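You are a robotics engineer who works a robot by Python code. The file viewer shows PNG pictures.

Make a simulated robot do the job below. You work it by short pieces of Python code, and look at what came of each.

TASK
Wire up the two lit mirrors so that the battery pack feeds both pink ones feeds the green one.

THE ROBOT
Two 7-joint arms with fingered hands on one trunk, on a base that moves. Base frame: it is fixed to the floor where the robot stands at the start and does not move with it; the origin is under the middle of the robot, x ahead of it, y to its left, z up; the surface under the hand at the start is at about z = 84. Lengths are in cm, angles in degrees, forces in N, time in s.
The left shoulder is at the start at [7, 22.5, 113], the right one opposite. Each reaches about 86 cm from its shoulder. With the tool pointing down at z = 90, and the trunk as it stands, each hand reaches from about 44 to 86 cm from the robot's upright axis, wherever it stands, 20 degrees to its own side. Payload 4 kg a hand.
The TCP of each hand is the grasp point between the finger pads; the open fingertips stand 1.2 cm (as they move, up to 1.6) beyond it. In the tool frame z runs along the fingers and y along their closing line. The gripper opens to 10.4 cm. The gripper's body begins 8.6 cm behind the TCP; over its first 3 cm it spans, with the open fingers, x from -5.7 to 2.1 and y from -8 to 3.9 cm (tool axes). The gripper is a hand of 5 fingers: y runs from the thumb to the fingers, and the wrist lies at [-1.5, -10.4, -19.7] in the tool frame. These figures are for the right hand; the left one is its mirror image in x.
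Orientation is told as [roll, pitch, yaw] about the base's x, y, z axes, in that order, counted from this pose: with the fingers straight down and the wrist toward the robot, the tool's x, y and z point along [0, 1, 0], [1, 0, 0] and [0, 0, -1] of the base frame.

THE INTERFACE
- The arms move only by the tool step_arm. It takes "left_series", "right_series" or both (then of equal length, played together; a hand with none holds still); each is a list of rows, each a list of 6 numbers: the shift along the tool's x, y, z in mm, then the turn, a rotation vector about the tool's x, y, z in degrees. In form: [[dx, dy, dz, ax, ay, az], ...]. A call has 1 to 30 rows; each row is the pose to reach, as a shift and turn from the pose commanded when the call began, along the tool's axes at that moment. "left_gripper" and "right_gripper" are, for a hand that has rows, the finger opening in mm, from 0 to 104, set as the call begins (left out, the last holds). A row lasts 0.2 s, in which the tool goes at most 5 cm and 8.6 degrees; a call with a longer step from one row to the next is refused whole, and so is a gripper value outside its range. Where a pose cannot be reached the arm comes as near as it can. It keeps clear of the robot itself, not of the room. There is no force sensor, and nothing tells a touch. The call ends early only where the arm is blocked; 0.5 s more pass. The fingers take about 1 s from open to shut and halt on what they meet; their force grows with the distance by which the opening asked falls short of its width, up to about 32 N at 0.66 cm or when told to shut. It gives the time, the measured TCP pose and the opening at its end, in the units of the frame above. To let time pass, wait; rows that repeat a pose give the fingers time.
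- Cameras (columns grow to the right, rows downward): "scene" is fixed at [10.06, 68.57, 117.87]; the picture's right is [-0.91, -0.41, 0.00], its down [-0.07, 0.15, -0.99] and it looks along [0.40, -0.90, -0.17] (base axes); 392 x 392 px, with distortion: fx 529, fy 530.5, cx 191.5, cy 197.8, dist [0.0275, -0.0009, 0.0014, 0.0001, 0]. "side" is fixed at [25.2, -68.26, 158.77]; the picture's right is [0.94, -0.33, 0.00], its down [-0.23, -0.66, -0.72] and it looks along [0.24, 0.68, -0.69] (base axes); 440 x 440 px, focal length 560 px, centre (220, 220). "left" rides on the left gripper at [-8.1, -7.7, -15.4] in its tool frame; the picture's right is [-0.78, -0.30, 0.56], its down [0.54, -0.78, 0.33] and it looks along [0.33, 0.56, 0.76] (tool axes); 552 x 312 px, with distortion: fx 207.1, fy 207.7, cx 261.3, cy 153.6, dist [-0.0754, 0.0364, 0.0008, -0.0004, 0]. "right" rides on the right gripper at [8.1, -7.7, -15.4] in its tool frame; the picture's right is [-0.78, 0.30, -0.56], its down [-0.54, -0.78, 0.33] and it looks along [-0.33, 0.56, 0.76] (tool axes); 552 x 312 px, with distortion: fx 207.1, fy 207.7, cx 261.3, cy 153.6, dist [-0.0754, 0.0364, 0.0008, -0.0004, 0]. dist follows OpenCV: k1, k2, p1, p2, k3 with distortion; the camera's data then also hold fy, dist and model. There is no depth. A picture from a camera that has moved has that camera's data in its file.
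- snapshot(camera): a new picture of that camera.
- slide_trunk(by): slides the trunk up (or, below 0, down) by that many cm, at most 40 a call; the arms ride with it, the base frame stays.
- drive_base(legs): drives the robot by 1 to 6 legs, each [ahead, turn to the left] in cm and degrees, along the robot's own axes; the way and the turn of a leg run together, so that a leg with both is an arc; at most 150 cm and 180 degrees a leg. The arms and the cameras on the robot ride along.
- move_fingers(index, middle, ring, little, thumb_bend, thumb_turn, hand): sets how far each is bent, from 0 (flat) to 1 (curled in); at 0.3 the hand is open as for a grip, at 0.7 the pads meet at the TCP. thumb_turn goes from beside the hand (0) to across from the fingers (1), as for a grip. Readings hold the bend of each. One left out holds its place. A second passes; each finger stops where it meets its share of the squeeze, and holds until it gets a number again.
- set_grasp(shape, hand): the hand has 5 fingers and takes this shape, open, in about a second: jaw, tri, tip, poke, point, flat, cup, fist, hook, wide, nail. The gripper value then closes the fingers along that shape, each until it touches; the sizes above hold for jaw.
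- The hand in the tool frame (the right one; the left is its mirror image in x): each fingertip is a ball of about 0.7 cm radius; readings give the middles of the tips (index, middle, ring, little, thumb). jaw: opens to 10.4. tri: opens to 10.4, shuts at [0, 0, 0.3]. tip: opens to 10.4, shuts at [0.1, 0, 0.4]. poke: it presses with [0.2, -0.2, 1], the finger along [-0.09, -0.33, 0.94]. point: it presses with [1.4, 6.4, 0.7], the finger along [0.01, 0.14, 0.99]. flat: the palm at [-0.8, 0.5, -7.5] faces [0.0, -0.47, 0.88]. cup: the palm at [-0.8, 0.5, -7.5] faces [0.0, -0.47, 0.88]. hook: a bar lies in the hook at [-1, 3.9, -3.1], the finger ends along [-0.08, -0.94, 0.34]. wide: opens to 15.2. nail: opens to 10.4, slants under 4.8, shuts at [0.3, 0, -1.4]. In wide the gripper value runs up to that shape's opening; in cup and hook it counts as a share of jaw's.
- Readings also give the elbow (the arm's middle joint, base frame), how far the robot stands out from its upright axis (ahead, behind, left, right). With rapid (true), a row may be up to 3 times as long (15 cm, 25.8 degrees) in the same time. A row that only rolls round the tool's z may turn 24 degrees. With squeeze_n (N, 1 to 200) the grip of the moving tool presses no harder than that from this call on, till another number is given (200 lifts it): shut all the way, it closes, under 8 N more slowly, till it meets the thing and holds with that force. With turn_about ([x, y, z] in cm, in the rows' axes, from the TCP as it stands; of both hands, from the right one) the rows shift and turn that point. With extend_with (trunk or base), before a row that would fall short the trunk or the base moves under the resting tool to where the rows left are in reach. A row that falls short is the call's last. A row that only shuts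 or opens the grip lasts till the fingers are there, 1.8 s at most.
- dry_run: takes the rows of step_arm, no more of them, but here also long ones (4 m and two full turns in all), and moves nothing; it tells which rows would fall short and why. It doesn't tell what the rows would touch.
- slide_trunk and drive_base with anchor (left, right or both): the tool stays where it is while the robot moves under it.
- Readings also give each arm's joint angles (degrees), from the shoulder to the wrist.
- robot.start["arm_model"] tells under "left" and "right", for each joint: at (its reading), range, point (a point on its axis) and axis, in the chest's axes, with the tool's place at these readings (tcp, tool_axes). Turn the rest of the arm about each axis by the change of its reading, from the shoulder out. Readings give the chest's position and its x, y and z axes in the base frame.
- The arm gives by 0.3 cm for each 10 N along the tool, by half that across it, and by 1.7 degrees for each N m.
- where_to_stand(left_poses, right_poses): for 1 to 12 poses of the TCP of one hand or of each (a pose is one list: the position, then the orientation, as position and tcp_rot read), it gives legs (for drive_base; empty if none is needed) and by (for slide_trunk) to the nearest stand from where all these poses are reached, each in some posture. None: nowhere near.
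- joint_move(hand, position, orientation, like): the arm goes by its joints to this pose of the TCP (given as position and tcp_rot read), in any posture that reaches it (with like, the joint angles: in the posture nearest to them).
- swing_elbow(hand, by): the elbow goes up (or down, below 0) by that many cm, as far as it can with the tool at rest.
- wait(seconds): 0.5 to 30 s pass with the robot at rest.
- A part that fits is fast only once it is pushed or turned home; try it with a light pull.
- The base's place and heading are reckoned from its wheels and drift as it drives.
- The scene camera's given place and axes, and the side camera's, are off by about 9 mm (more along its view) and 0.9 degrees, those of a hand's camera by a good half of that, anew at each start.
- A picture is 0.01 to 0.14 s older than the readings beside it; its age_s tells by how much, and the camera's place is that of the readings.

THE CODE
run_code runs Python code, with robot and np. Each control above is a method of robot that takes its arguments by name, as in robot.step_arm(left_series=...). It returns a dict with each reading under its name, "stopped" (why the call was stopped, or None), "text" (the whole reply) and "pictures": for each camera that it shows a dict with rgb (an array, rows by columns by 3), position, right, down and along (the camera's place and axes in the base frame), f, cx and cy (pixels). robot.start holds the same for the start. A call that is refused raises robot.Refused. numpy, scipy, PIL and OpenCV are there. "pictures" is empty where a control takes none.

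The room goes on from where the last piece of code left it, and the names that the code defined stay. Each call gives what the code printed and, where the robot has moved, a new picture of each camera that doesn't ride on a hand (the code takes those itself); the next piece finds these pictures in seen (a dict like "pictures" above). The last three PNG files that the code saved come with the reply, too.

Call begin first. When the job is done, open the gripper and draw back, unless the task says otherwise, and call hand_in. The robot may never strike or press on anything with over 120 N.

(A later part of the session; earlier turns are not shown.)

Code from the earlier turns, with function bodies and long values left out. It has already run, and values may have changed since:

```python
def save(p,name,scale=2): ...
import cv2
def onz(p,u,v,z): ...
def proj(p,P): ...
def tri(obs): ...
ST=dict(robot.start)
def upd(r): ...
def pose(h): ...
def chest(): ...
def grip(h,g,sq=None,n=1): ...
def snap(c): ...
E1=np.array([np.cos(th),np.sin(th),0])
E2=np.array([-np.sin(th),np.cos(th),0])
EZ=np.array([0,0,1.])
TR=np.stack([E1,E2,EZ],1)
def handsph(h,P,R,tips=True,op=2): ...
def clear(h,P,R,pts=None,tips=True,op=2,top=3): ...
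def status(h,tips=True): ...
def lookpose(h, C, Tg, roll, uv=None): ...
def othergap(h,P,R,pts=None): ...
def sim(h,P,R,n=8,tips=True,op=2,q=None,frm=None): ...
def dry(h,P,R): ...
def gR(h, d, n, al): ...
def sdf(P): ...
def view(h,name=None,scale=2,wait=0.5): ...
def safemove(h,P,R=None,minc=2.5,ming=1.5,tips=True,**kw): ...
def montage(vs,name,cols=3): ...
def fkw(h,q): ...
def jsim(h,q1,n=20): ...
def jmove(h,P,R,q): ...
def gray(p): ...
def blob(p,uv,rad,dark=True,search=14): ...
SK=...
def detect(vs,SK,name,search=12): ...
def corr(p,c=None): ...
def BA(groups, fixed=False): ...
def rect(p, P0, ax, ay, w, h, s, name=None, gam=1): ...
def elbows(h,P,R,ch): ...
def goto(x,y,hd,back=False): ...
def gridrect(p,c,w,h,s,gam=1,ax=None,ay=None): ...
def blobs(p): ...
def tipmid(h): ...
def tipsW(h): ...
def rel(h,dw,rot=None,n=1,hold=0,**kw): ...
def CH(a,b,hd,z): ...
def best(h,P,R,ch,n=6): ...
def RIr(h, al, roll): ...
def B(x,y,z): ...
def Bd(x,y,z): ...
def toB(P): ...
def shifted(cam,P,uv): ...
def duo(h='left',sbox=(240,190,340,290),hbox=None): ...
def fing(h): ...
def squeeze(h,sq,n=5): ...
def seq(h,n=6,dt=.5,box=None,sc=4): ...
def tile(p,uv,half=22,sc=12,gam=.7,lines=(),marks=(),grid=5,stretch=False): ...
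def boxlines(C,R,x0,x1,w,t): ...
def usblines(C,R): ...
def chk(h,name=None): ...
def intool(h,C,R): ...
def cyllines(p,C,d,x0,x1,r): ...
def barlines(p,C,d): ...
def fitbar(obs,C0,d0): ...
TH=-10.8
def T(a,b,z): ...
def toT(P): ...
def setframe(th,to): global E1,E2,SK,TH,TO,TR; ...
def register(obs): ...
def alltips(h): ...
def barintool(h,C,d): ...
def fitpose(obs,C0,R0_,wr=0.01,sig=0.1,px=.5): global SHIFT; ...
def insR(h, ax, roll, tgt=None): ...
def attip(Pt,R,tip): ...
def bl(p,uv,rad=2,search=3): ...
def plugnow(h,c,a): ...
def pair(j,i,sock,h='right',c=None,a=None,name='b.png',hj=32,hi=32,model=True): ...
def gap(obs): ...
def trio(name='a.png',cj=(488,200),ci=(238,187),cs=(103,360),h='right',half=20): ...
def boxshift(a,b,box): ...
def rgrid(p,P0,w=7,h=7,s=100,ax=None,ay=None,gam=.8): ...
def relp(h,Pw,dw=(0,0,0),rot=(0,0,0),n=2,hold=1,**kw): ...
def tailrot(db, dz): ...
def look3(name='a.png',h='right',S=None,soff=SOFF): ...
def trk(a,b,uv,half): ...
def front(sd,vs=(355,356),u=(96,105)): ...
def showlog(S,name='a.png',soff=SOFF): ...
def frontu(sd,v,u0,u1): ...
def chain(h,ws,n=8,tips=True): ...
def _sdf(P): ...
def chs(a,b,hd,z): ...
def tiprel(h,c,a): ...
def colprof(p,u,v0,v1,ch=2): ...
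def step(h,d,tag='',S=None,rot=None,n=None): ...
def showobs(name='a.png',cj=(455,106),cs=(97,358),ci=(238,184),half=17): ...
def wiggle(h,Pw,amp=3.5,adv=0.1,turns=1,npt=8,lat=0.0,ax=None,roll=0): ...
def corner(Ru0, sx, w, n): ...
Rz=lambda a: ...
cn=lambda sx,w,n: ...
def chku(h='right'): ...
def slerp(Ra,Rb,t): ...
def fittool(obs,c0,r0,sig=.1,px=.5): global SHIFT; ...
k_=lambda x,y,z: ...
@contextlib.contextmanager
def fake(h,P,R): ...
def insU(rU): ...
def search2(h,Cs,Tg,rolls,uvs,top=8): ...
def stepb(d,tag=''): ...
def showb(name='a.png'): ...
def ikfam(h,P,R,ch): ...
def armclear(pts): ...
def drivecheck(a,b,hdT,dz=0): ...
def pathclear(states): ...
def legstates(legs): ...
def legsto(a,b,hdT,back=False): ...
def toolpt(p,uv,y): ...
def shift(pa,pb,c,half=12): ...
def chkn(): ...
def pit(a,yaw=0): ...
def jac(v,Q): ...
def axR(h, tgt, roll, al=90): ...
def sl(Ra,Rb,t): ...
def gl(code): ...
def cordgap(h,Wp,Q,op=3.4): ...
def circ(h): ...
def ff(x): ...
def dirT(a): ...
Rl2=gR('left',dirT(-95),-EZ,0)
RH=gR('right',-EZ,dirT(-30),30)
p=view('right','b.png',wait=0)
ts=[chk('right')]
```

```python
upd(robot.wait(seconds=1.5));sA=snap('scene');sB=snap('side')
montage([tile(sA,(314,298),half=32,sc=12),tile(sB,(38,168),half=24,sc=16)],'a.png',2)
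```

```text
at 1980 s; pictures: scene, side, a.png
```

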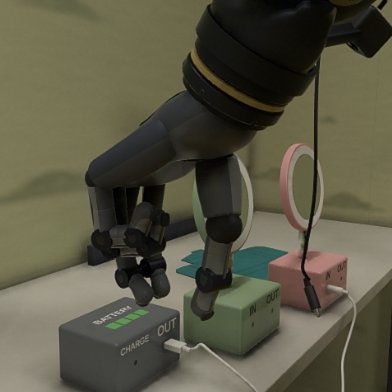

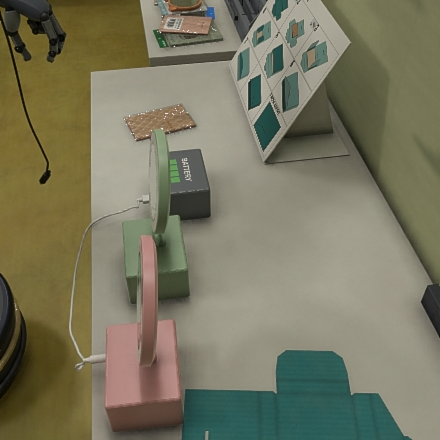

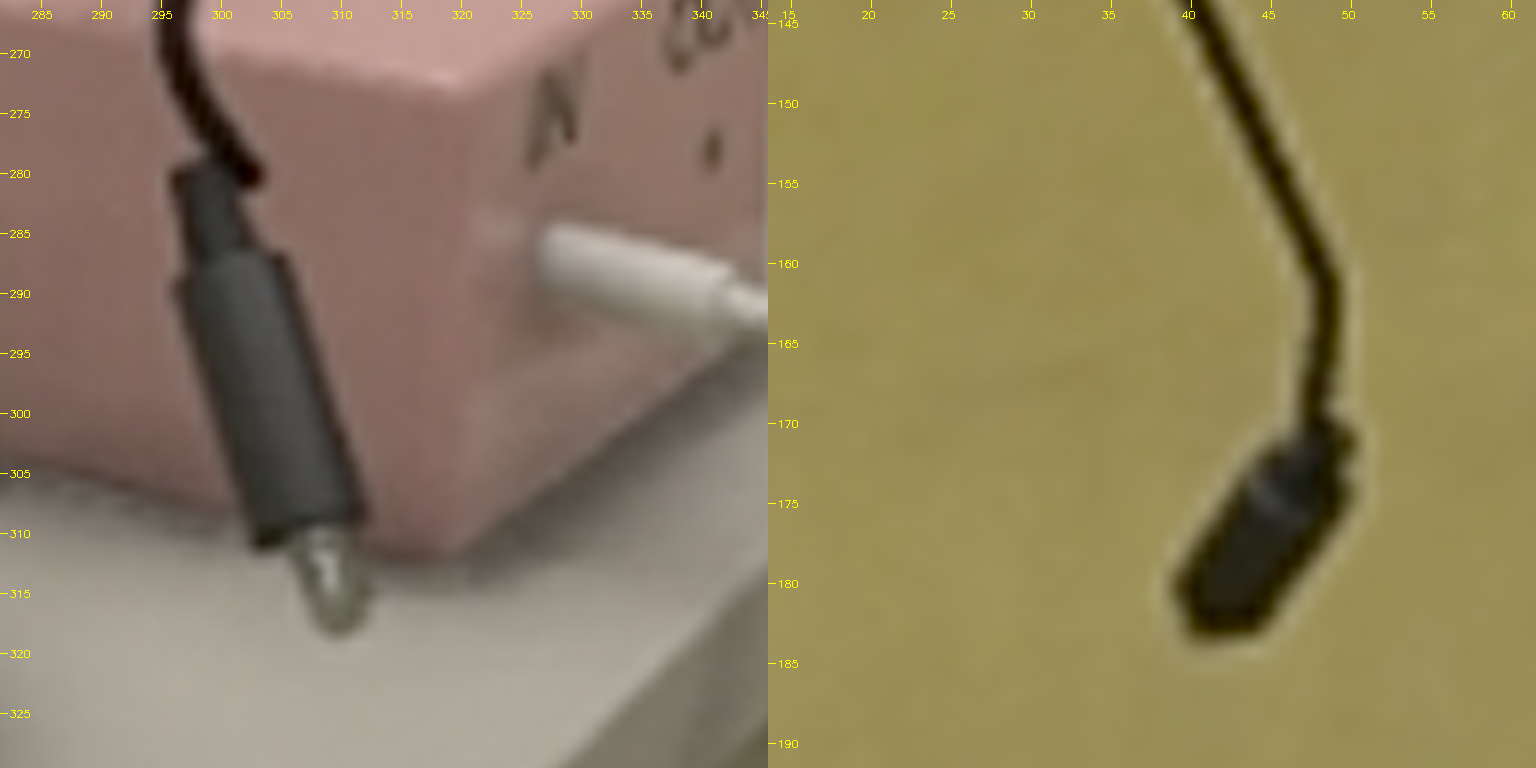

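```python
CL1,dL1=fitbar([(sA,-1.3,(301,288)),(sA,1.3,(307.3,309.3)),(sA,2.25,(310,318)),(sB,-1.3,(46.5,174)),(sB,1.3,(42,180.5))],T(18,15,98),-EZ)
print(toT(CL1),dL1@TR,np.degrees(np.arctan2(*(-dL1@TR)[[1,0]])),np.degrees(np.arccos(-dL1[2])))
sA=seen['scene'];sB=seen['side']
def cordpts(sa,sb,uvs_a,uvs_b):
    out=[]
    for u in uvs_a:
        bestp=None
        for i in range(len(uvs_b)-1):
            for t in np.linspace(0,1,15):
                q=np.array(uvs_b[i])*(1-t)+np.array(uvs_b[i+1])*t
                Q,e=tri([(sa,*u),(sb,*q)])
                if bestp is None or e[0]<bestp[0]: bestp=(e[0],Q)
        out.append(bestp[1])
    return np.array(out)
C0_,e=tri([(sA,315,309),(sB,42,180)]);print(toT(C0_),e)
cp=cordpts(sA,sB,[(306,278),(302,266),(309,236),(314,200),(317,120)],[(47,171),(48,162),(30,122),(17,80),(6,40)])
print(np.array([toT(q) for q in cp]),(cp-C0_)@TR)
```

```text
res 0.66 0.34 shifts [-0.13 -0.01 -0.01  0.13  0.01  0.01]
[20.94 18.59 97.08] [-0.51  0.38 -0.77] -36.16740233246222 39.61408761312209
[19.95 18.76 96.22] [0.24, 0.24]
[[ 21.63  17.56  99.09]
 [ 22.15  17.19 100.26]
 [ 23.13  13.59 102.9 ]
 [ 24.43   9.76 106.59]
 [ 21.47  16.25 116.61]] [[ 1.67 -1.2   2.86]
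 [ 2.2  -1.56  4.03]
 [ 3.17 -5.17  6.68]
 [ 4.47 -9.   10.36]
 [ 1.52 -2.51 20.39]]
at 1980 s; pictures: none, as the robot has not moved
```

```python
Pr_,Rr_=pose('right');hang=np.array([T(19,16,0)[0],T(19,16,0)[1],Pr_[2]])
for yw in (30,50,70,90):
    Rq=Rz(yw)@Rr_;Pq=hang+Rz(yw)@(Pr_-hang)-E1*2
    s=sim('right',Pq,Rq);print(yw,s['err'],s['q'],s['og'],dry('right',Pq,Rq)[:60])
    dq=Rz(yw)@dL1;lean=np.degrees(np.arctan2(*(-dq@TR)[[1,0]]))
    for dia in (0,30,60):
        xq=dirT(lean-180+dia);Rq=gR('left',dq,-xq,103)
        print('    L',round(lean),dia,best('left',T(17,18,98),Rq,chest()),clear('left',T(17,18,98),Rq,None,True,3)[0])
```

```text
30 0.0 [ 92.  23. -58.  84. 101. -58. -82.] 30.4 every row is in reach
right fingertips at the last pose, as 
    L -6 0 None (8.6, 'gdisc', 'palm')
    L -6 30 (22, [52, 4, -38, 24, 78, -72, -14], [7.0, 47.0, 125.0]) (11.5, 'gdisc', 'palm')
    L -6 60 (40, [55, 17, -72, 51, 82, -60, 39], [10.0, 53.0, 126.0]) (12.5, 'gdisc', 'kn1')
50 0.0 [  90.   16.  -50.   69.  116.  -74. -107.] 30.2 every row is in reach
right fingertips at the last pose, as 
    L 14 0 None (11.5, 'gdisc', 'kn4')
    L 14 30 (45, [47, 22, -63, 55, 92, -48, 19], [9.0, 57.0, 123.0]) (11.7, 'table', 'little')
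    L 14 60 (47, [56, 24, -80, 66, 73, -50, 72], [11.0, 57.0, 127.0]) (12.8, 'table', 'little')
70 0.0 [  93.    8.  -46.   49.  125.  -95. -126.] 29.5 every row is in reach
right fingertips at the last pose, as 
    L 34 0 (41, [37, 18, -45, 50, 105, -49, -23], [5.0, 58.0, 119.0]) (12.0, 'table', 'little')
    L 34 30 (54, [53, 31, -85, 72, 76, -26, 66], [11.0, 61.0, 126.0]) (12.0, 'table', 'little')
    L 34 60 (50, [58, 27, -89, 76, 59, -46, 110], [12.0, 58.0, 128.0]) (13.1, 'table', 'itip')
90 1.02 [ 107.   -0.  -85.   21.  163. -114. -152.] 29.2 right hand would fall short: row 10 (row 10: joint 6 at its 
    L 54 0 (52, [53, 33, -95, 70, 21, 5, 108], [11.0, 62.0, 126.0]) (12.1, 'table', 'little')
    L 54 30 (53, [40, 30, -70, 83, 31, -37, 110], [8.0, 63.0, 122.0]) (12.5, 'table', 'little')
    L 54 60 (45, [40, 23, -62, 82, 32, -64, 127], [7.0, 59.0, 121.0]) (13.1, 'table', 'itip')
at 1987 s; pictures: scene, side
```

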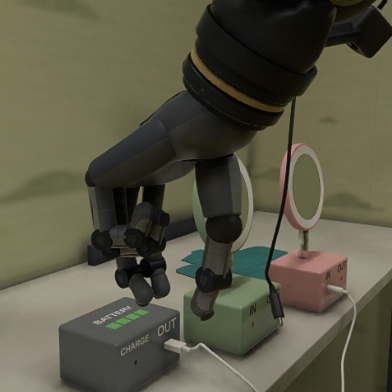

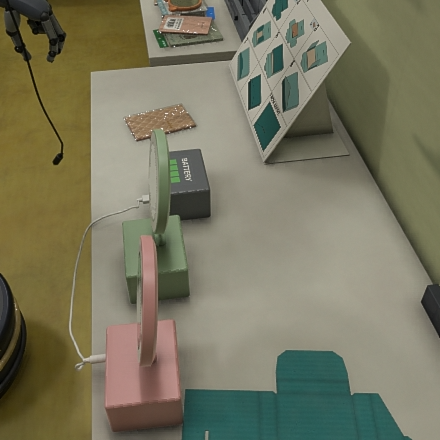

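```python
Rq=Rz(55)@Rr_;Pq=hang+Rz(55)@(Pr_-hang)-E1*2.5
safemove('right',Pq,Rq,minc=4,step=.6,ang=2.5)
ss=[]
for k in range(8):
    upd(robot.wait(seconds=.9));ss.append(snap('scene'))
montage([tile(s,(320,290),half=54,sc=2) for s in ss]+[{'rgb':cv2.resize(chk('right')['rgb'],(216,216))}],'a.png',9);circ('right')
```

```text
moved right err 0.22 0.1
op 0.27 [0.9, 0.6, 0.41] [-0.78, 0.85, 0.37] [0.08, -0.89, 0.36] [0.7, 0.68, 0.99, 1.0, 0.68, 1.0]
circ [-0.03  0.14] 1.04
at 2002 s; pictures: scene, side, a.png
```

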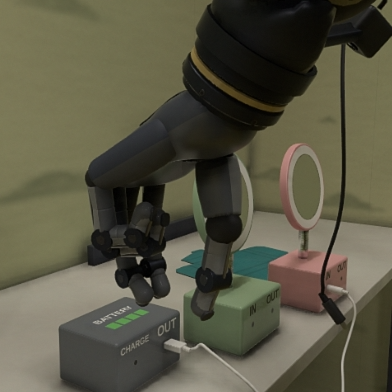

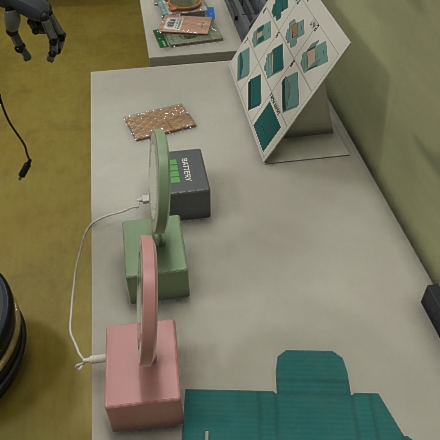

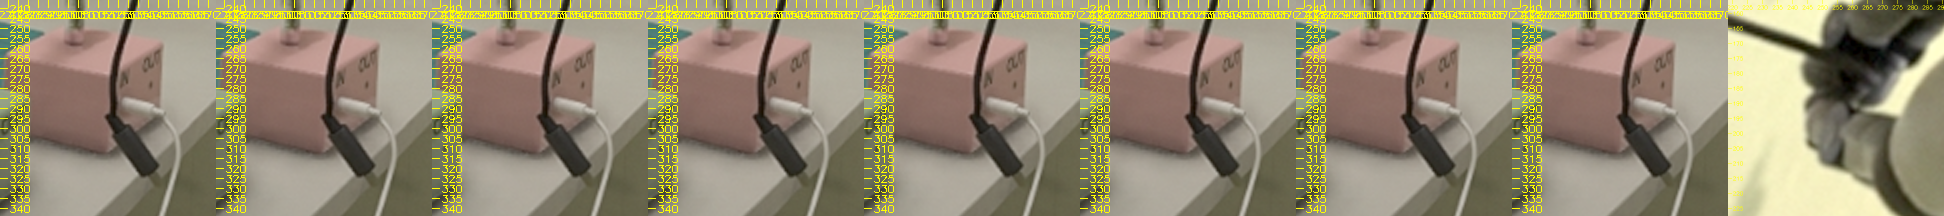

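```python
sA=seen['scene'];sB=seen['side']
CL1,dL1=fitbar([(sA,-1.3,(327,303)),(sA,1.3,(340,320)),(sB,-1.3,(27,165)),(sB,1.3,(22.5,175))],T(18,15,98),-EZ)
lean=np.degrees(np.arctan2(*(-dL1@TR)[[1,0]]));print(toT(CL1),dL1@TR,lean,np.degrees(np.arccos(-dL1[2])))
CL1=CL1+TR@np.array([-2.2,.1,.7])
xq=dirT(-135);RL=gR('left',dL1,-xq,103);print(best('left',CL1,RL,chest()))
xL=-RL[:,0]
Wl=[(CL1+E2*12+EZ*3+E1*3,sl(pose('left')[1],RL,.6)),(CL1-xL*5.5-RL[:,2]*.5,RL)]
chain('left',Wl);cordgap('left',Wl,CL1+dirT(lean)*1.5,3)
```

```text
res 2.01 1.02 shifts [ 0.14  0.03  0.01 -0.14 -0.03 -0.01]
[17.01 20.61 97.2 ] [-0.42 -0.45 -0.78] 46.875775543631576 38.332311442360364
(52, [27, 29, -50, 72, 99, -29, -7], [4.0, 65.0, 119.0])
  left [ 18.  33. 101.] [-31.   3. -43.] 38 err 0.0 (16.6, 'table', 'itip') og 31.0 [  71.   53. -116.  102.   11.  -21.  120.] [ 14.  71. 137.]
  left [18. 23. 94.] [-51.  -1. -59.] 26 err 0.0 (8.1, 'table', 'little') og 35.0 [ 49.  33. -96.  59.   5.  23. 116.] [ 11.  63. 126.]
[(np.float64(9.6), 'itip', np.float64(1.0)), (np.float64(2.1), 'ttip', np.float64(1.0))]
at 2002 s; pictures: none, as the robot has not moved
```

```python
us=[]
RA=sl(pose('left')[1],RL,.35)
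for Rq,back in [(RA,8),(RL,7.5),(Rz(-25)@RL,7.5)]:
    Pq=CL1+Rq[:,0]*back-Rq[:,2]*2
    cordgap('left',[(Pq,Rq)],CL1+dirT(lean)*1.5,3)
    if safemove('left',Pq,Rq,minc=4,step=2.5,ang=7) is not None: us.append(view('left',wait=0))
montage([tile(v,proj(corr(v),CL1)[0],half=36,sc=9,stretch=True,lines=barlines(v,CL1,dL1)) for v in us],'a.png',3);save(us[1],'b.png',2);fing('right')
```

```text
[(np.float64(5.7), 'cam', np.float64(1.0))]
moved left err 0.3 0.7
[(np.float64(4.1), 'ttip', np.float64(1.0))]
moved left err 0.42 0.6
[(np.float64(3.9), 'ttip', np.float64(0.6))]
NOT MOVED {'err': np.float64(2.49), 'worst': (7.3, 'table', 'little', np.float64(0.12)), 'og': 33.2, 'q': array([ 53.,   9., -97.,   7., -13.,  67., 120.]), 'elb': array([ 16.,  45., 125.])}
op 0.3 [0.93, 0.58, 0.39] [-0.78, 0.85, 0.37] [0.0, -0.89, 0.33] [0.7, 0.68, 0.99, 1.0, 0.68, 1.0]
at 2007 s; pictures: scene, side, a.png, b.png
```

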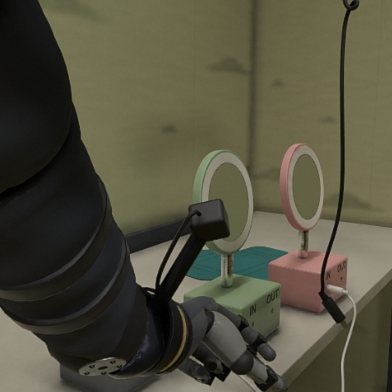

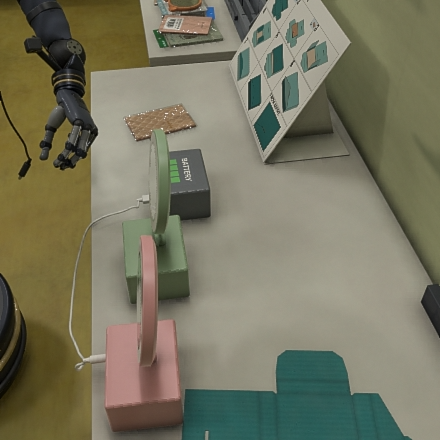

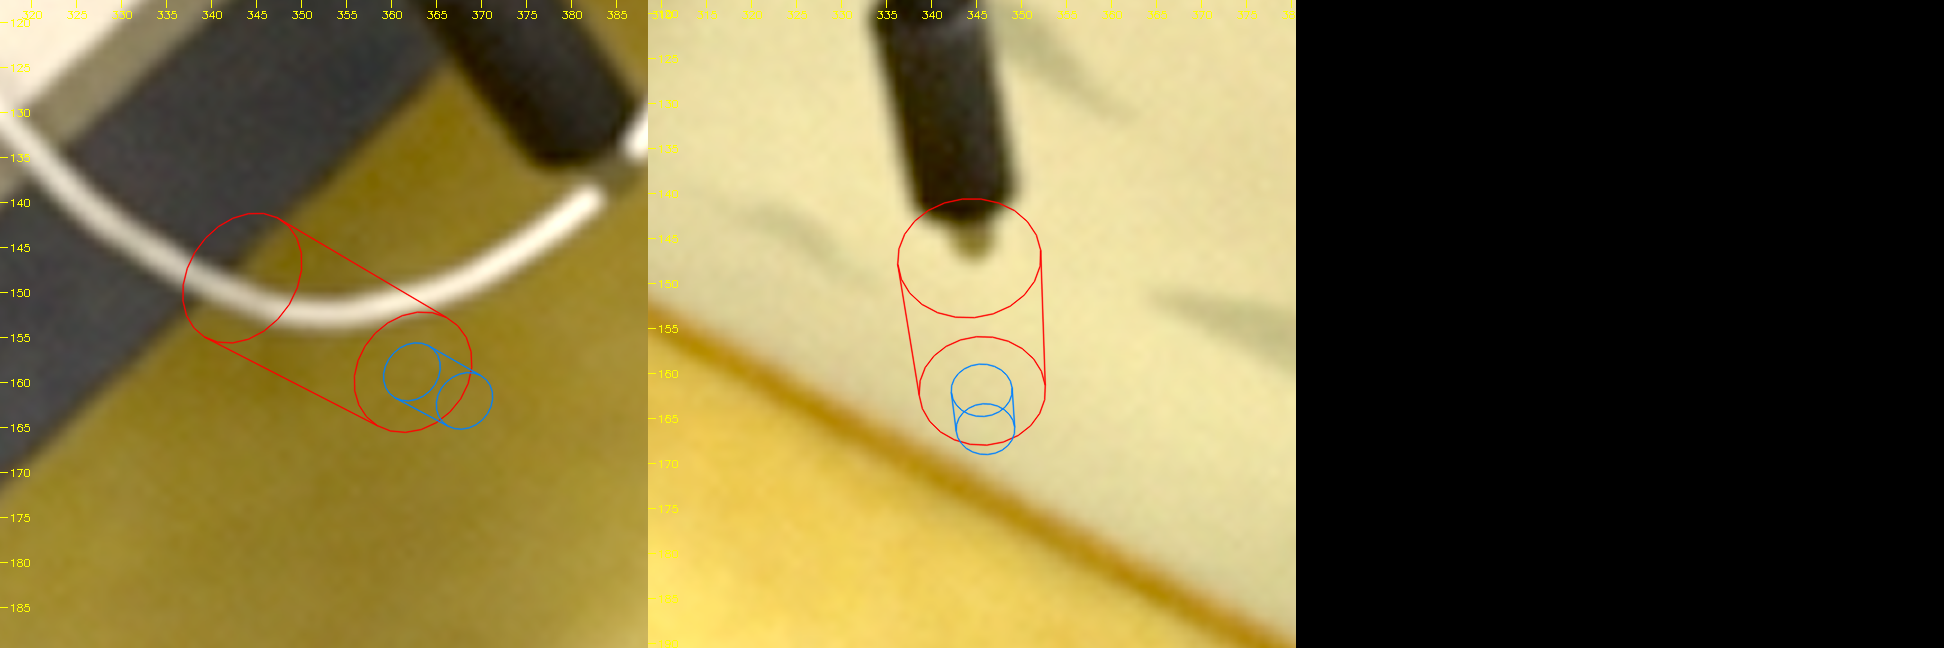

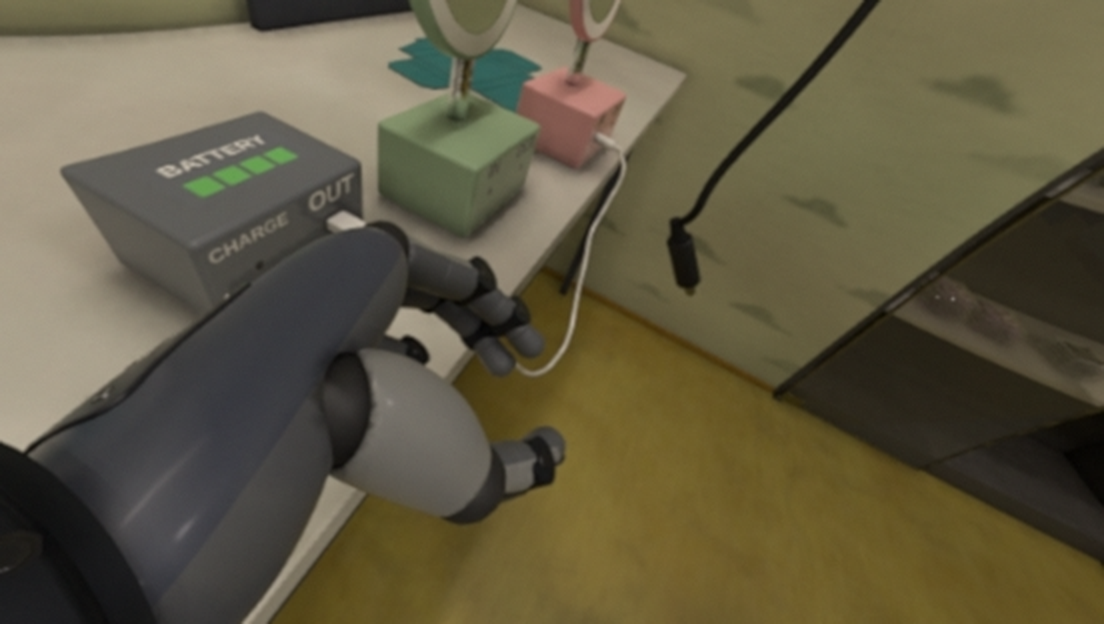

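```python
montage([tile(us[0],(372,108),half=40,sc=10,stretch=True),tile(us[1],(352,112),half=40,sc=10,stretch=True)],'a.png',2)
```

```text
at 2007 s; pictures: a.png
```

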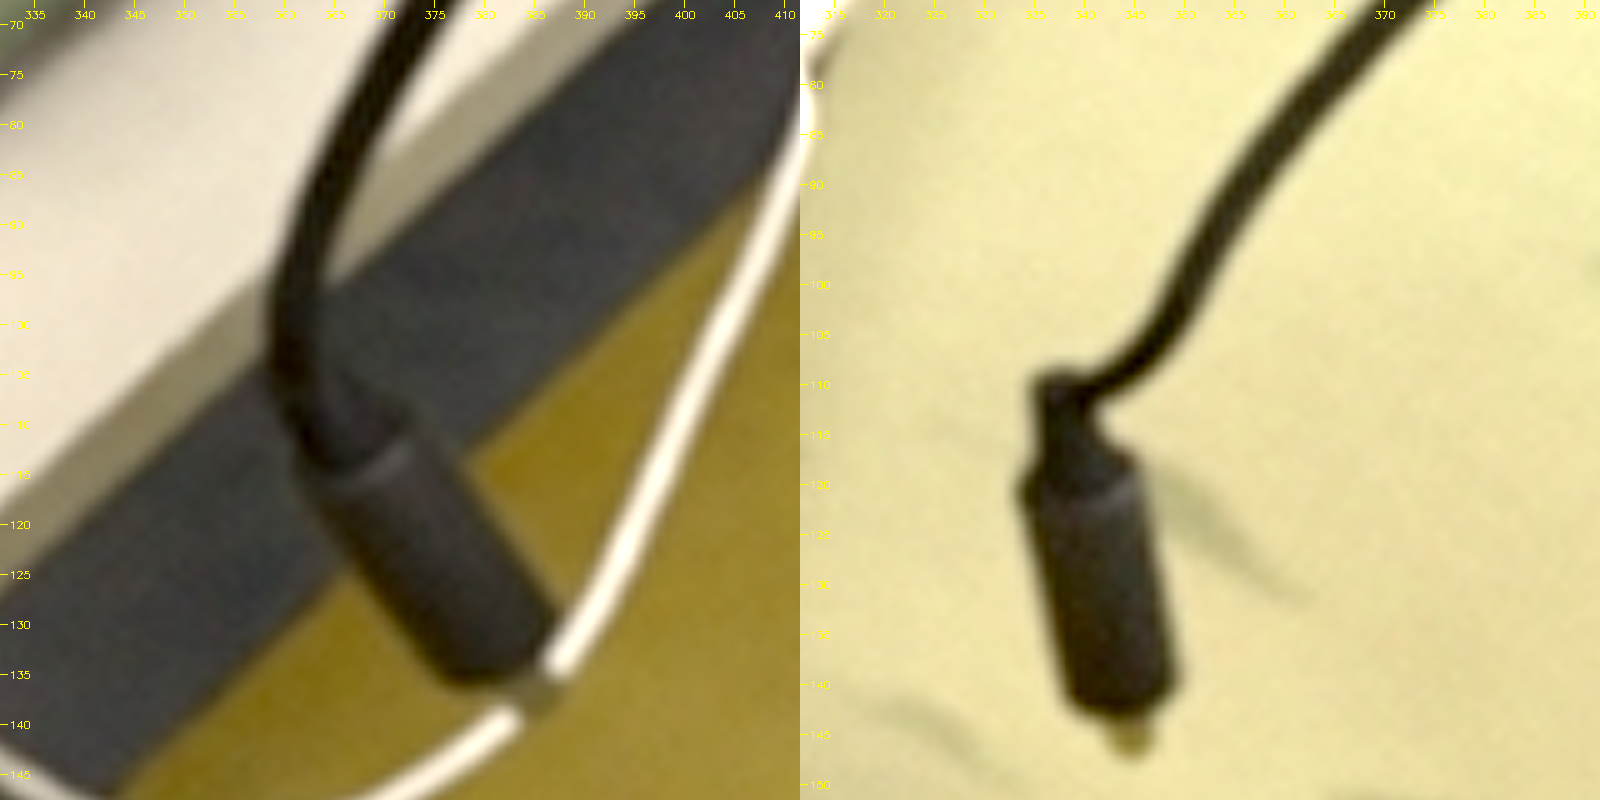

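```python
obL=[(us[0],-1.3,(367,112)),(us[0],1.3,(380.5,131.5)),(us[0],2.25,(385.3,138.3)),(us[1],-1.3,(339.3,119.7)),(us[1],1.3,(343.6,139)),(us[1],2.25,(344.7,145.5))]
CL1,dL1=fitbar(obL,CL1,dL1);lean=np.degrees(np.arctan2(*(-dL1@TR)[[1,0]]));print(toT(CL1),dL1@TR,lean,np.degrees(np.arccos(-dL1[2])))
cp=cordpts(corr(us[1]),corr(us[0]),[(346,107),(351,97),(360,84),(372,73)],[(363,110),(361,102),(362,93),(367,81),(375,68),(390,45),(410,15)])
print((cp-CL1)@TR)
cord=np.vstack([cp,[cp[-1]+EZ*k+(cp[-1]-cp[-2])*[1,1,0]*min(k,6)/4 for k in range(2,30,2)]])
def cgap(h,P,R,op=2.4):
    Cs,r,nm=handsph(h,P,R,False,op);dd=np.linalg.norm(Cs[:,None]-cord[None],axis=2).min(1)-r-.17;return round(dd.min(),1),nm[dd.argmin()]
for ia in (-170,-150,-130,-110):
  for al in (95,103,110):
    Rq=gR('left',dL1,-dirT(ia),al);Pq=CL1-dL1*.25-Rq@np.array([0,0,.35])
    s=sim('left',Pq,Rq);print(ia,al,cgap('left',Pq,Rq),s['err'],s['worst'][:3],s['q'])
```

```text
res 0.78 0.44 shifts [ 0.02  0.08 -0.06 -0.02 -0.08  0.06]
[15.64 17.11 97.6 ] [-0.55 -0.22 -0.8 ] 21.887264043358634 36.50366123141146
[[0.9  1.14 2.79]
 [0.99 1.14 3.71]
 [0.93 0.89 4.82]
 [0.63 0.95 5.89]]
-170 95 (np.float64(1.5), 'kn1') 0.0 (8.1, 'table', 'little') [  60.   13. -103.   31.  -14.   54.  115.]
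-170 103 (np.float64(1.8), 'thumb') 0.92 (7.9, 'table', 'little') [  57.    3. -100.    7.  -12.   71.  115.]
-170 110 (np.float64(2.0), 'thumb') 2.64 (7.8, 'table', 'little') [ 56.   4. -96.   7. -13.  75. 118.]
-150 95 (np.float64(1.2), 'thumb') 0.0 (8.0, 'table', 'little') [  70.   20. -119.   55.   -9.   26.  142.]
-150 103 (np.float64(1.4), 'thumb') 0.0 (7.9, 'table', 'little') [  64.   20. -112.   47.   -8.   36.  139.]
-150 110 (np.float64(1.6), 'thumb') 0.0 (7.8, 'table', 'little') [  60.   18. -107.   38.   -6.   45.  138.]
-130 95 (np.float64(-0.4), 'cam') 0.0 (8.0, 'table', 'little') [  84.   13. -144.   66.    8.   11.  163.]
-130 103 (np.float64(0.9), 'thumb') 0.0 (7.8, 'table', 'little') [  78.   19. -133.   64.    5.   13.  160.]
-130 110 (np.float64(1.2), 'thumb') 0.0 (7.8, 'table', 'little') [  71.   23. -124.   62.    4.   17.  157.]
-110 95 (np.float64(-0.5), 'cam') 2.62 (7.9, 'table', 'little') [  76.   20. -118.   69.   87.  -30.   81.]
-110 103 (np.float64(0.0), 'cam') 0.01 (7.8, 'table', 'little') [  76.   22. -121.   71.   88.  -20.   85.]
-110 110 (np.float64(0.8), 'thumb') 0.0 (7.7, 'table', 'little') [  84.   16. -143.   72.   27.    1.  166.]
at 2007 s; pictures: none, as the robot has not moved
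```

```python
RL=gR('left',dL1,-dirT(-153),96);PLg=CL1-RL@np.array([0,0,.68])
safemove('left',PLg+RL[:,0]*4,RL,minc=4,step=1.5,ang=5,quiet=True);w1=view('left',wait=0)
safemove('left',PLg+RL[:,0]*1.5,RL,minc=4,step=1,quiet=True);w2=view('left');s0=snap('scene');s1=snap('side')
montage([tile(v,proj(corr(v),CL1)[0],half=27,sc=8,stretch=True,lines=barlines(v,CL1,dL1)) for v in (w1,w2)]+[tile(s0,(330,305),half=54,sc=4),tile(s1,(30,168),half=27,sc=8)],'a.png',4);fing('right')
```

```text
op 0.36 [0.8, 0.56, 0.42] [-0.78, 0.85, 0.37] [0.0, -0.84, 0.21] [0.7, 0.68, 0.99, 1.0, 0.68, 1.0]
at 2012 s; pictures: scene, side, a.png
```

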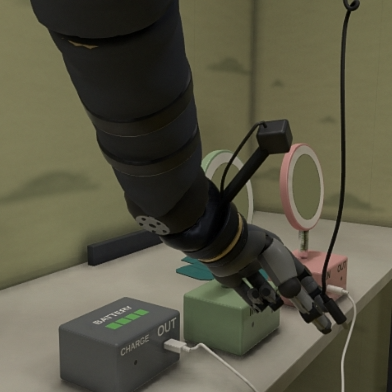

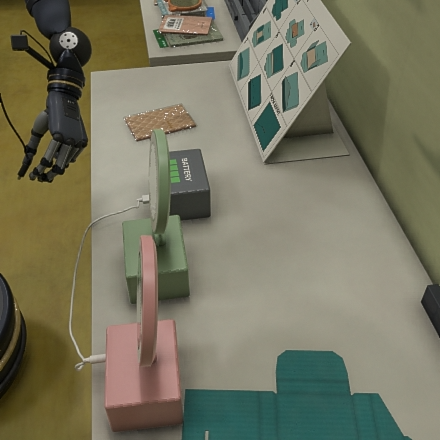

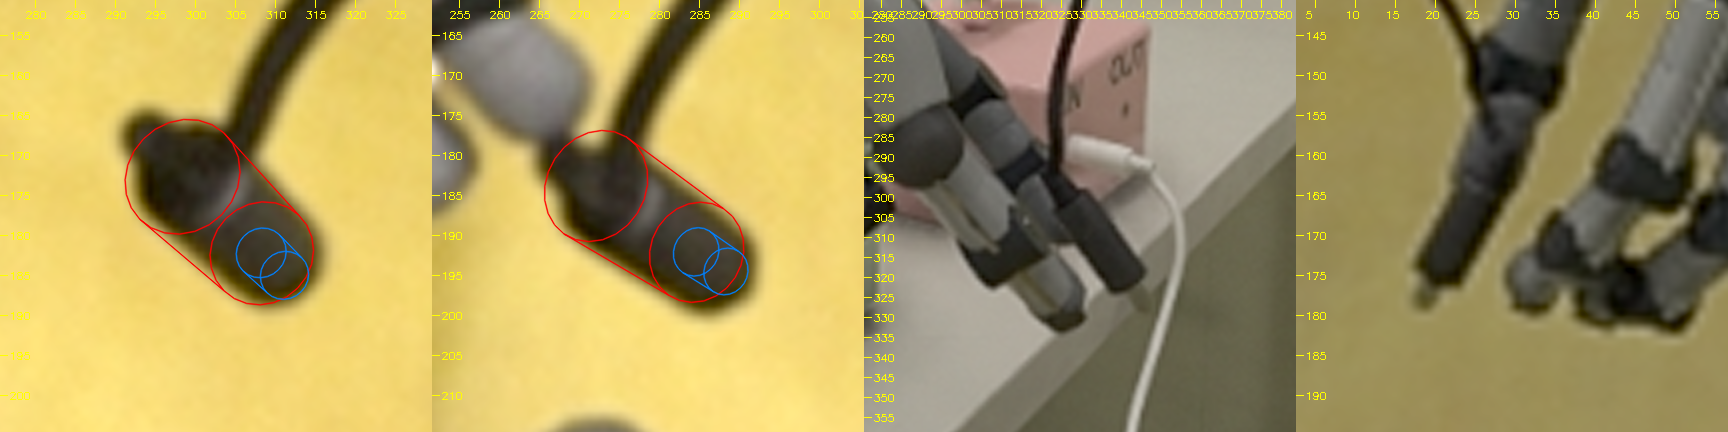

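```python
CL1,dL1=fitbar(obL+[(w1,-1.3,(299.5,173.2)),(w1,1.3,(309.8,183)),(w2,-1.3,(273.3,184.7)),(w2,1.3,(286,194))],CL1,dL1)
c_,a_=barintool('left',CL1,dL1)
P_,R_=pose('left');rel('left',R_@(c_-np.array([0.0,0,.68])),n=3,hold=1)
grip('left',19,4,n=2);barintool('left',CL1,dL1)
w3=view('left',wait=0);s0=snap('scene');s1=snap('side');fing('left')
montage([tile(w3,(265,195),half=27,sc=10,stretch=True,lines=barlines(w3,CL1,dL1)),tile(s0,(330,305),half=45,sc=6),tile(s1,(27,168),half=27,sc=10)],'a.png',3)
```

```text
res 0.96 0.4 shifts [-0.04  0.01  0.01  0.04  0.03 -0.04 -0.05  0.06 -0.    0.04 -0.1   0.03]
centre [-1.65  0.16  0.58] axis [ 0.11 -0.01  0.99] alpha 96.3 yaw -0.8
centre [-0.02 -0.06  0.79] axis [ 0.1  -0.01  0.99] alpha 95.8 yaw -0.7
op 1.81 [-0.82, 1.73, 0.42] [0.86, 1.73, 0.44] [-0.01, -1.79, 0.31] [0.62, 0.62, 0.95, 0.96, 0.63, 1.0]
at 2014 s; pictures: scene, side, a.png
```

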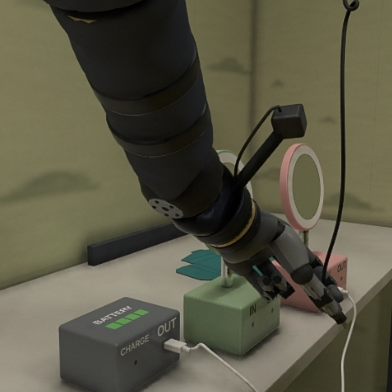

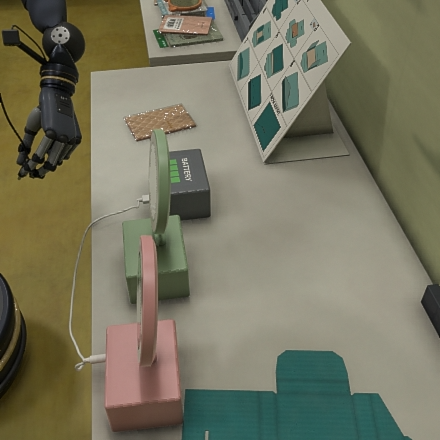

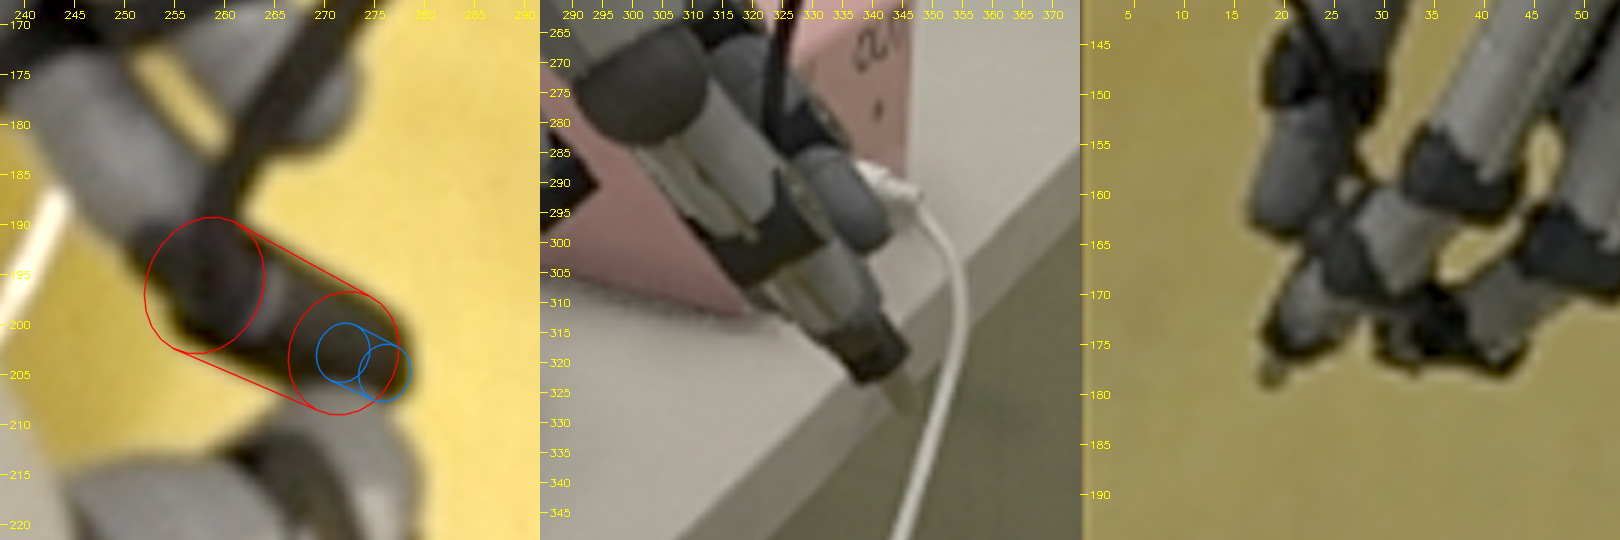

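```python
P_,R_=pose('left');rel('left',R_@np.array([-.08,0,.05]),n=1,hold=1)
grip('left',0,4,n=8);upd(robot.wait(seconds=.5));ts=[chk('left')];ss=[snap('scene')];circ('left');s1=snap('side')
upd(robot.wait(seconds=4));ts.append(chk('left'));ss.append(snap('scene'));circ('left')
print(trk(ss[0],ss[1],(342,322),7));fing('right')
montage(ts+[tile(ss[1],(335,312),half=27,sc=8),tile(s1,(27,168),half=27,sc=8)],'a.png',4)
```

```text
op 0.32 [-1.07, 0.52, 0.42] [0.85, 0.96, 0.37] [-0.13, -1.08, 0.31] [0.7, 0.68, 0.98, 0.99, 0.68, 1.0]
circ [0.04 0.09] 1.19
op 0.16 [-0.92, 0.61, 0.33] [0.97, 0.9, 0.43] [-0.13, -1.08, 0.31] [0.69, 0.69, 0.98, 0.99, 0.69, 1.0]
circ [0.13 0.07] 1.18
[-0.48  0.48]
op 0.36 [0.8, 0.56, 0.42] [-0.78, 0.85, 0.37] [0.03, -1.0, 0.16] [0.7, 0.68, 0.99, 1.0, 0.68, 1.0]
at 2021 s; pictures: scene, side, a.png
```

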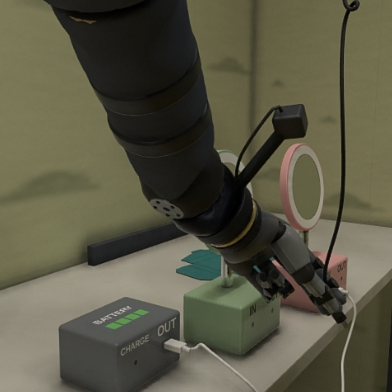

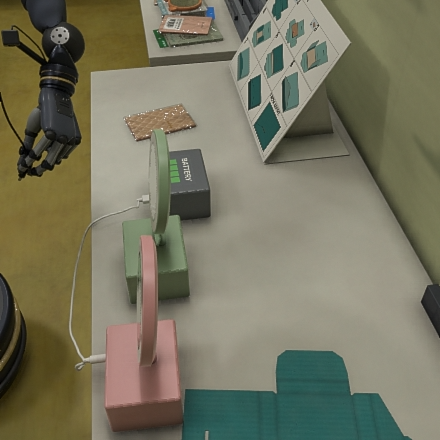

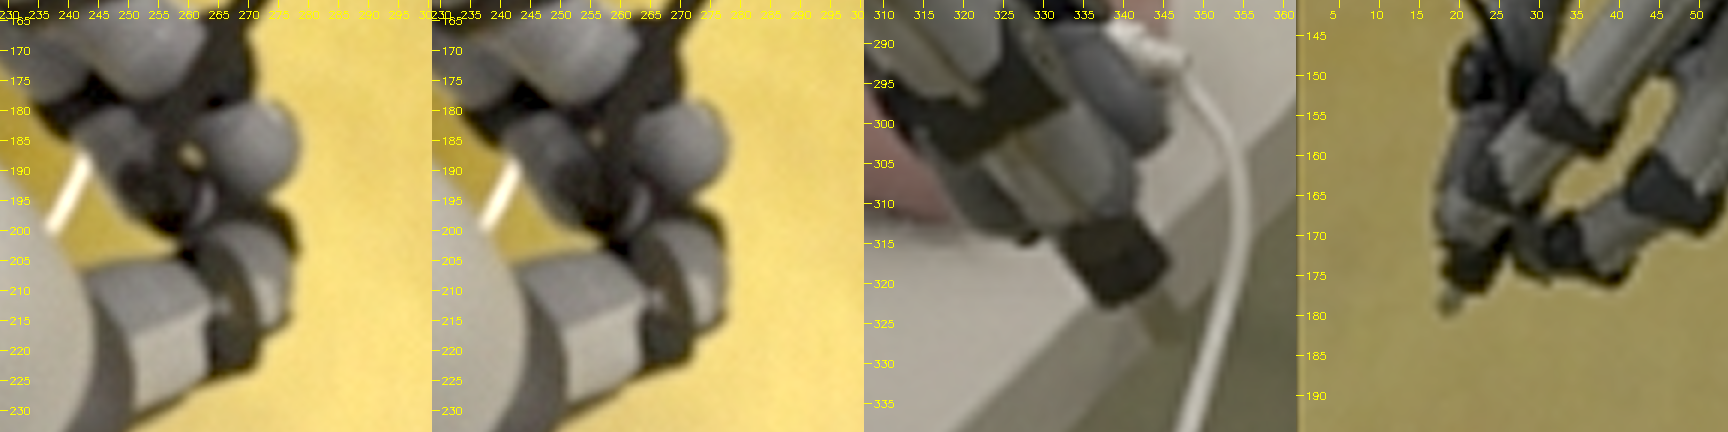

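```python
Rg_=insR('right',np.array([-.25,-.08,.965])/np.linalg.norm([-.25,-.08,.965]),0) if False else axR('right',E1,180,103)
Rp_=axR('left',E1,180,95)
print((TR.T@Rg_).round(2),(TR.T@Rp_).round(2))
Pg_=SK['gIN']-E1*2.2;Pp_=SK['pOUT']-E1*2.2
oL=lookpose('left',T(18,27,90),SK['gIN'],80,(445,115));oR=lookpose('right',T(15,-44,89.5),SK['pOUT'],-80,(80,115))
print(toT(oL[0]),toT(oR[0]))
import time;t0_=time.time()
for a_ in (-36,-44):
  for b_ in (-10,10,30):
    for z_ in (108,118,128):
        ch=chs(a_,b_,0,z_);o=[]
        for h,P_,R_ in [('right',Pg_,Rg_),('left',*oL),('left',Pp_,Rp_),('right',*oR)]:
            if b_>0 and len(o)>=2: break
            b=best(h,P_,R_,ch,n=3);o.append(b[0] if b else None)
        print(a_,b_,z_,o)
print(time.time()-t0_)
```

```text
[[-0.22 -0.    0.97]
 [-0.    1.   -0.  ]
 [-0.97 -0.   -0.22]] [[ 0.09  0.    1.  ]
 [-0.   -1.    0.  ]
 [ 1.   -0.   -0.09]]
[ 32.    18.89 100.32] [ 28.8  -35.85  99.9 ]
-36 -10 108 [30, 61, 37, 63]
-36 -10 118 [27, 51, 34, 57]
-36 -10 128 [20, 29, 27, 40]
-36 10 108 [40, 59]
-36 10 118 [50, 62]
-36 10 128 [50, 54]
-36 30 108 [42, 43]
-36 30 118 [53, 39]
-36 30 128 [70, 30]
-44 -10 108 [24, 34, 32, 54]
-44 -10 118 [19, None, 27, 38]
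-44 -10 128 [None, None, 17, None]
-44 10 108 [54, 55]
-44 10 118 [50, 44]
-44 10 128 [38, None]
-44 30 108 [62, 31]
-44 30 118 [68, 24]
-44 30 128 [49, None]
7.306338310241699
at 2021 s; pictures: none, as the robot has not moved
```

```python
for uv in [(388,198),(460,233),(550,280)]: print(toT(onz(corr(us[1]),*uv,0)))
print({k:v for k,v in ST.items() if 'stand' in k or 'out' in k or 'ahead' in k})
ch=chs(-36,-8,0,112)
for nm,h,P_,R_ in [('insR','right',Pg_,Rg_),('obsL','left',*oL),('insL','left',Pp_,Rp_),('obsR','right',*oR)]:
    print(nm,best(h,P_,R_,ch),clear(h,P_,R_,None,nm[0]=='o',1.0))
print(ST['left_joint angles'],ST['right_joint angles'])
```

```text
[-58.39 -93.7   -0.02]
[-115.56  -97.99   -0.02]
[-167.67  -97.94   -0.02]
{'stands out': [65.3, 27.0, 40.5, 38.2], "left joints allow a turn about the tool's z of": [30.0, -30.0], "right joints allow a turn about the tool's z of": [70.0, -80.0]}
insR (33, [66, 10, -91, 84, -15, -38, 6], [1.0, -34.0, 99.0]) [(3.2, 'table', 'index'), (3.4, 'gbox', 'ring'), (8.9, 'gdisc', 'little')]
obsL (60, [48, 51, -48, 68, 4, 55, 18], [-12.0, 39.0, 98.0]) [(6.3, 'table', 'cam'), (7.5, 'gdisc', 'itip'), (8.8, 'bbox', 'ttip')]
insL (32, [57, 9, -87, 88, -30, -41, 5], [-1.0, 18.0, 94.0]) [(3.1, 'table', 'index'), (3.8, 'pbox', 'ring'), (9.1, 'pstem', 'thumb')]
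obsR (60, [42, 56, -46, 75, 7, 55, 15], [-15.0, -57.0, 98.0]) [(7.9, 'pdisc', 'itip'), (8.3, 'table', 'wrist'), (12.6, 'pbox', 'itip')]
[67.7, 21.1, -114.4, 53.0, -12.4, 30.2, 138.7] [89.2, 15.9, -49.1, 67.2, 119.3, -78.2, -111.7]
at 2021 s; pictures: none, as the robot has not moved
```

```python
def relb(ah,lf,z):
    x,y,hh=ST['robot x, y, heading'];return np.array([x,y,0])+Rz(hh)@np.array([ah,lf,0])+EZ*z
hd_=ST['robot x, y, heading'][2]-TH
RcR=Rz(hd_)@Rg_;RcL=Rz(hd_)@Rp_
Pr_,Rr_=pose('right');Pl_,Rl_=pose('left')
Wr=[(T(14,12,146),RH),(relb(52,-12,132),sl(RH,RcR,.4)),(relb(48,-14,120),RcR)]
Rmid=gR('left',-EZ,-dirT(-122),90)
Wl=[(T(16,24,104),Rmid),(T(14,30,112),sl(Rmid,RcL,.5)),(relb(48,14,118),RcL)]
chain('right',Wr[:2]);
with fake('right',*Wr[1]): chain('left',Wl)
with fake('left',*Wl[-1]): chain('right',Wr)
```

```text
right [ 14.  12. 146.] [-60.   0.  46.] 55 err 0.0 (39.2, 'gdisc', 'itip') og 28.9 [ 85.  36. -60. 113.  60. -61. -34.] [-26.  -7. 143.]
  right [  4.   8. 132.] [-67.   0.  46.] 7 err 0.0 (35.7, 'gdisc', 'itip') og 21.9 [ 57.  61. -61. 136.  33. -42. -28.] [-42. -10. 136.]
fake 0.00829615750019274 [ 23.  29. -16. 136.  43. -68. -67.]
  left [ 16.  24. 104.] [  0.   0. -46.] 51 err 0.0 (14.0, 'gdisc', 'kn4') og 12.7 [ 101.   11. -146.  101.   37.  -46.  127.] [ 13.  48. 149.]
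  left [ 14.  30. 112.] [ 42. -18. -91.] 58 err 0.0 (20.2, 'gdisc', 'index') og 13.4 [  96.   23. -146.  127.   -9.  -86.   92.] [ 16.  54. 146.]
  left [ 14.  32. 118.] [  85.    0. -135.] 58 err 0.0 (27.6, 'gdisc', 'itip') og 21.0 [  89.   51. -146.  128.  -63.  -63.   47.] [ 15.  71. 142.]
fake 0.002155673057985461 [  67.   62. -118.  128.  -65.  -47.   38.]
  right [ 14.  12. 146.] [-60.   0.  46.] 55 err 0.0 (39.2, 'gdisc', 'itip') og 27.2 [ 85.  36. -60. 113.  60. -61. -34.] [-26.  -7. 143.]
  right [  4.   8. 132.] [-67.   0.  46.] 7 err 0.0 (35.7, 'gdisc', 'itip') og 21.0 [ 57.  61. -61. 136.  33. -42. -28.] [-42. -10. 136.]
  right [ -1.   8. 120.] [-77.   0.  45.] 10 err 0.0 (34.9, 'gdisc', 'itip') og 19.5 [ 14.  61. -50. 134. -20. -25. -13.] [-50.  -5. 128.]
at 2021 s; pictures: none, as the robot has not moved
```

```python
def both():
    o=[]
    for h in ('left','right'):
        o.append(chk(h));circ(h)
    return o
for Pq,Rq in Wr[:2]:
    if safemove('right',Pq,Rq,minc=4,step=2,ang=5) is None: break
ts=both()
for Pq,Rq in Wl:
    if safemove('left',Pq,Rq,minc=4,step=2,ang=5) is None: break
    status('left')
ts+=both();montage(ts,'a.png',4)
```

```text
moved right err 0.24 0.5
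moved right err 0.27 0.5
op 0.27 [-0.92, 0.61, 0.33] [0.97, 0.9, 0.43] [-0.13, -1.08, 0.31] [0.7, 0.68, 0.99, 1.0, 0.68, 1.0]
circ [0.13 0.07] 1.18
op 0.27 [0.8, 0.56, 0.42] [-0.78, 0.85, 0.37] [0.13, -0.88, 0.35] [0.7, 0.68, 0.99, 1.0, 0.68, 1.0]
circ [-0.1  0.1] 1.01
moved left err 0.12 0.3
left P [ 17.97  18.46 103.91] T [ 16.    23.94 103.89] rpy [-0.1, 0.0, -45.5] op 0.26 q [98.8, 15.5, -140.7, 102.3, 36.9, -49.5, 121.1] elb [22.85, 44.38, 147.08] [(19.1, 'gdisc', 'index'), (20.3, 'table', 'itip'), (22.7, 'bbox', 'ring')]
moved left err 0.14 0.4
left P [ 17.58  24.79 112.08] T [ 14.12  30.   112.06] rpy [42.2, -18.3, -90.7] op 0.12 q [80.2, 38.3, -125.9, 127.8, -14.9, -80.7, 71.2] elb [27.13, 56.66, 138.31] [(27.8, 'gdisc', 'itip'), (28.7, 'table', 'ttip'), (30.3, 'bbox', 'itip')]
moved left err 0.09 0.1
left P [ 17.8   27.03 118.02] T [ 13.8   32.23 118.  ] rpy [85.0, 0.1, -135.5] op 0.11 q [72.6, 61.7, -123.9, 129.4, -64.5, -49.3, 38.9] elb [26.51, 70.16, 137.56] [(31.3, 'gdisc', 'itip'), (31.5, 'table', 'cam'), (35.0, 'bbox', 'ttip')]
op 0.11 [-1.0, 0.52, 0.45] [0.91, 0.93, 0.45] [-0.02, -1.12, 0.3] [0.69, 0.68, 0.99, 1.0, 0.68, 1.0]
circ [0.1  0.06] 1.19
op 0.43 [0.92, 0.66, 0.35] [-0.78, 0.85, 0.37] [0.17, -0.89, 0.14] [0.7, 0.68, 0.99, 1.0, 0.68, 1.0]
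circ [0.   0.15] 1.05
at 2036 s; pictures: scene, side, a.png
```

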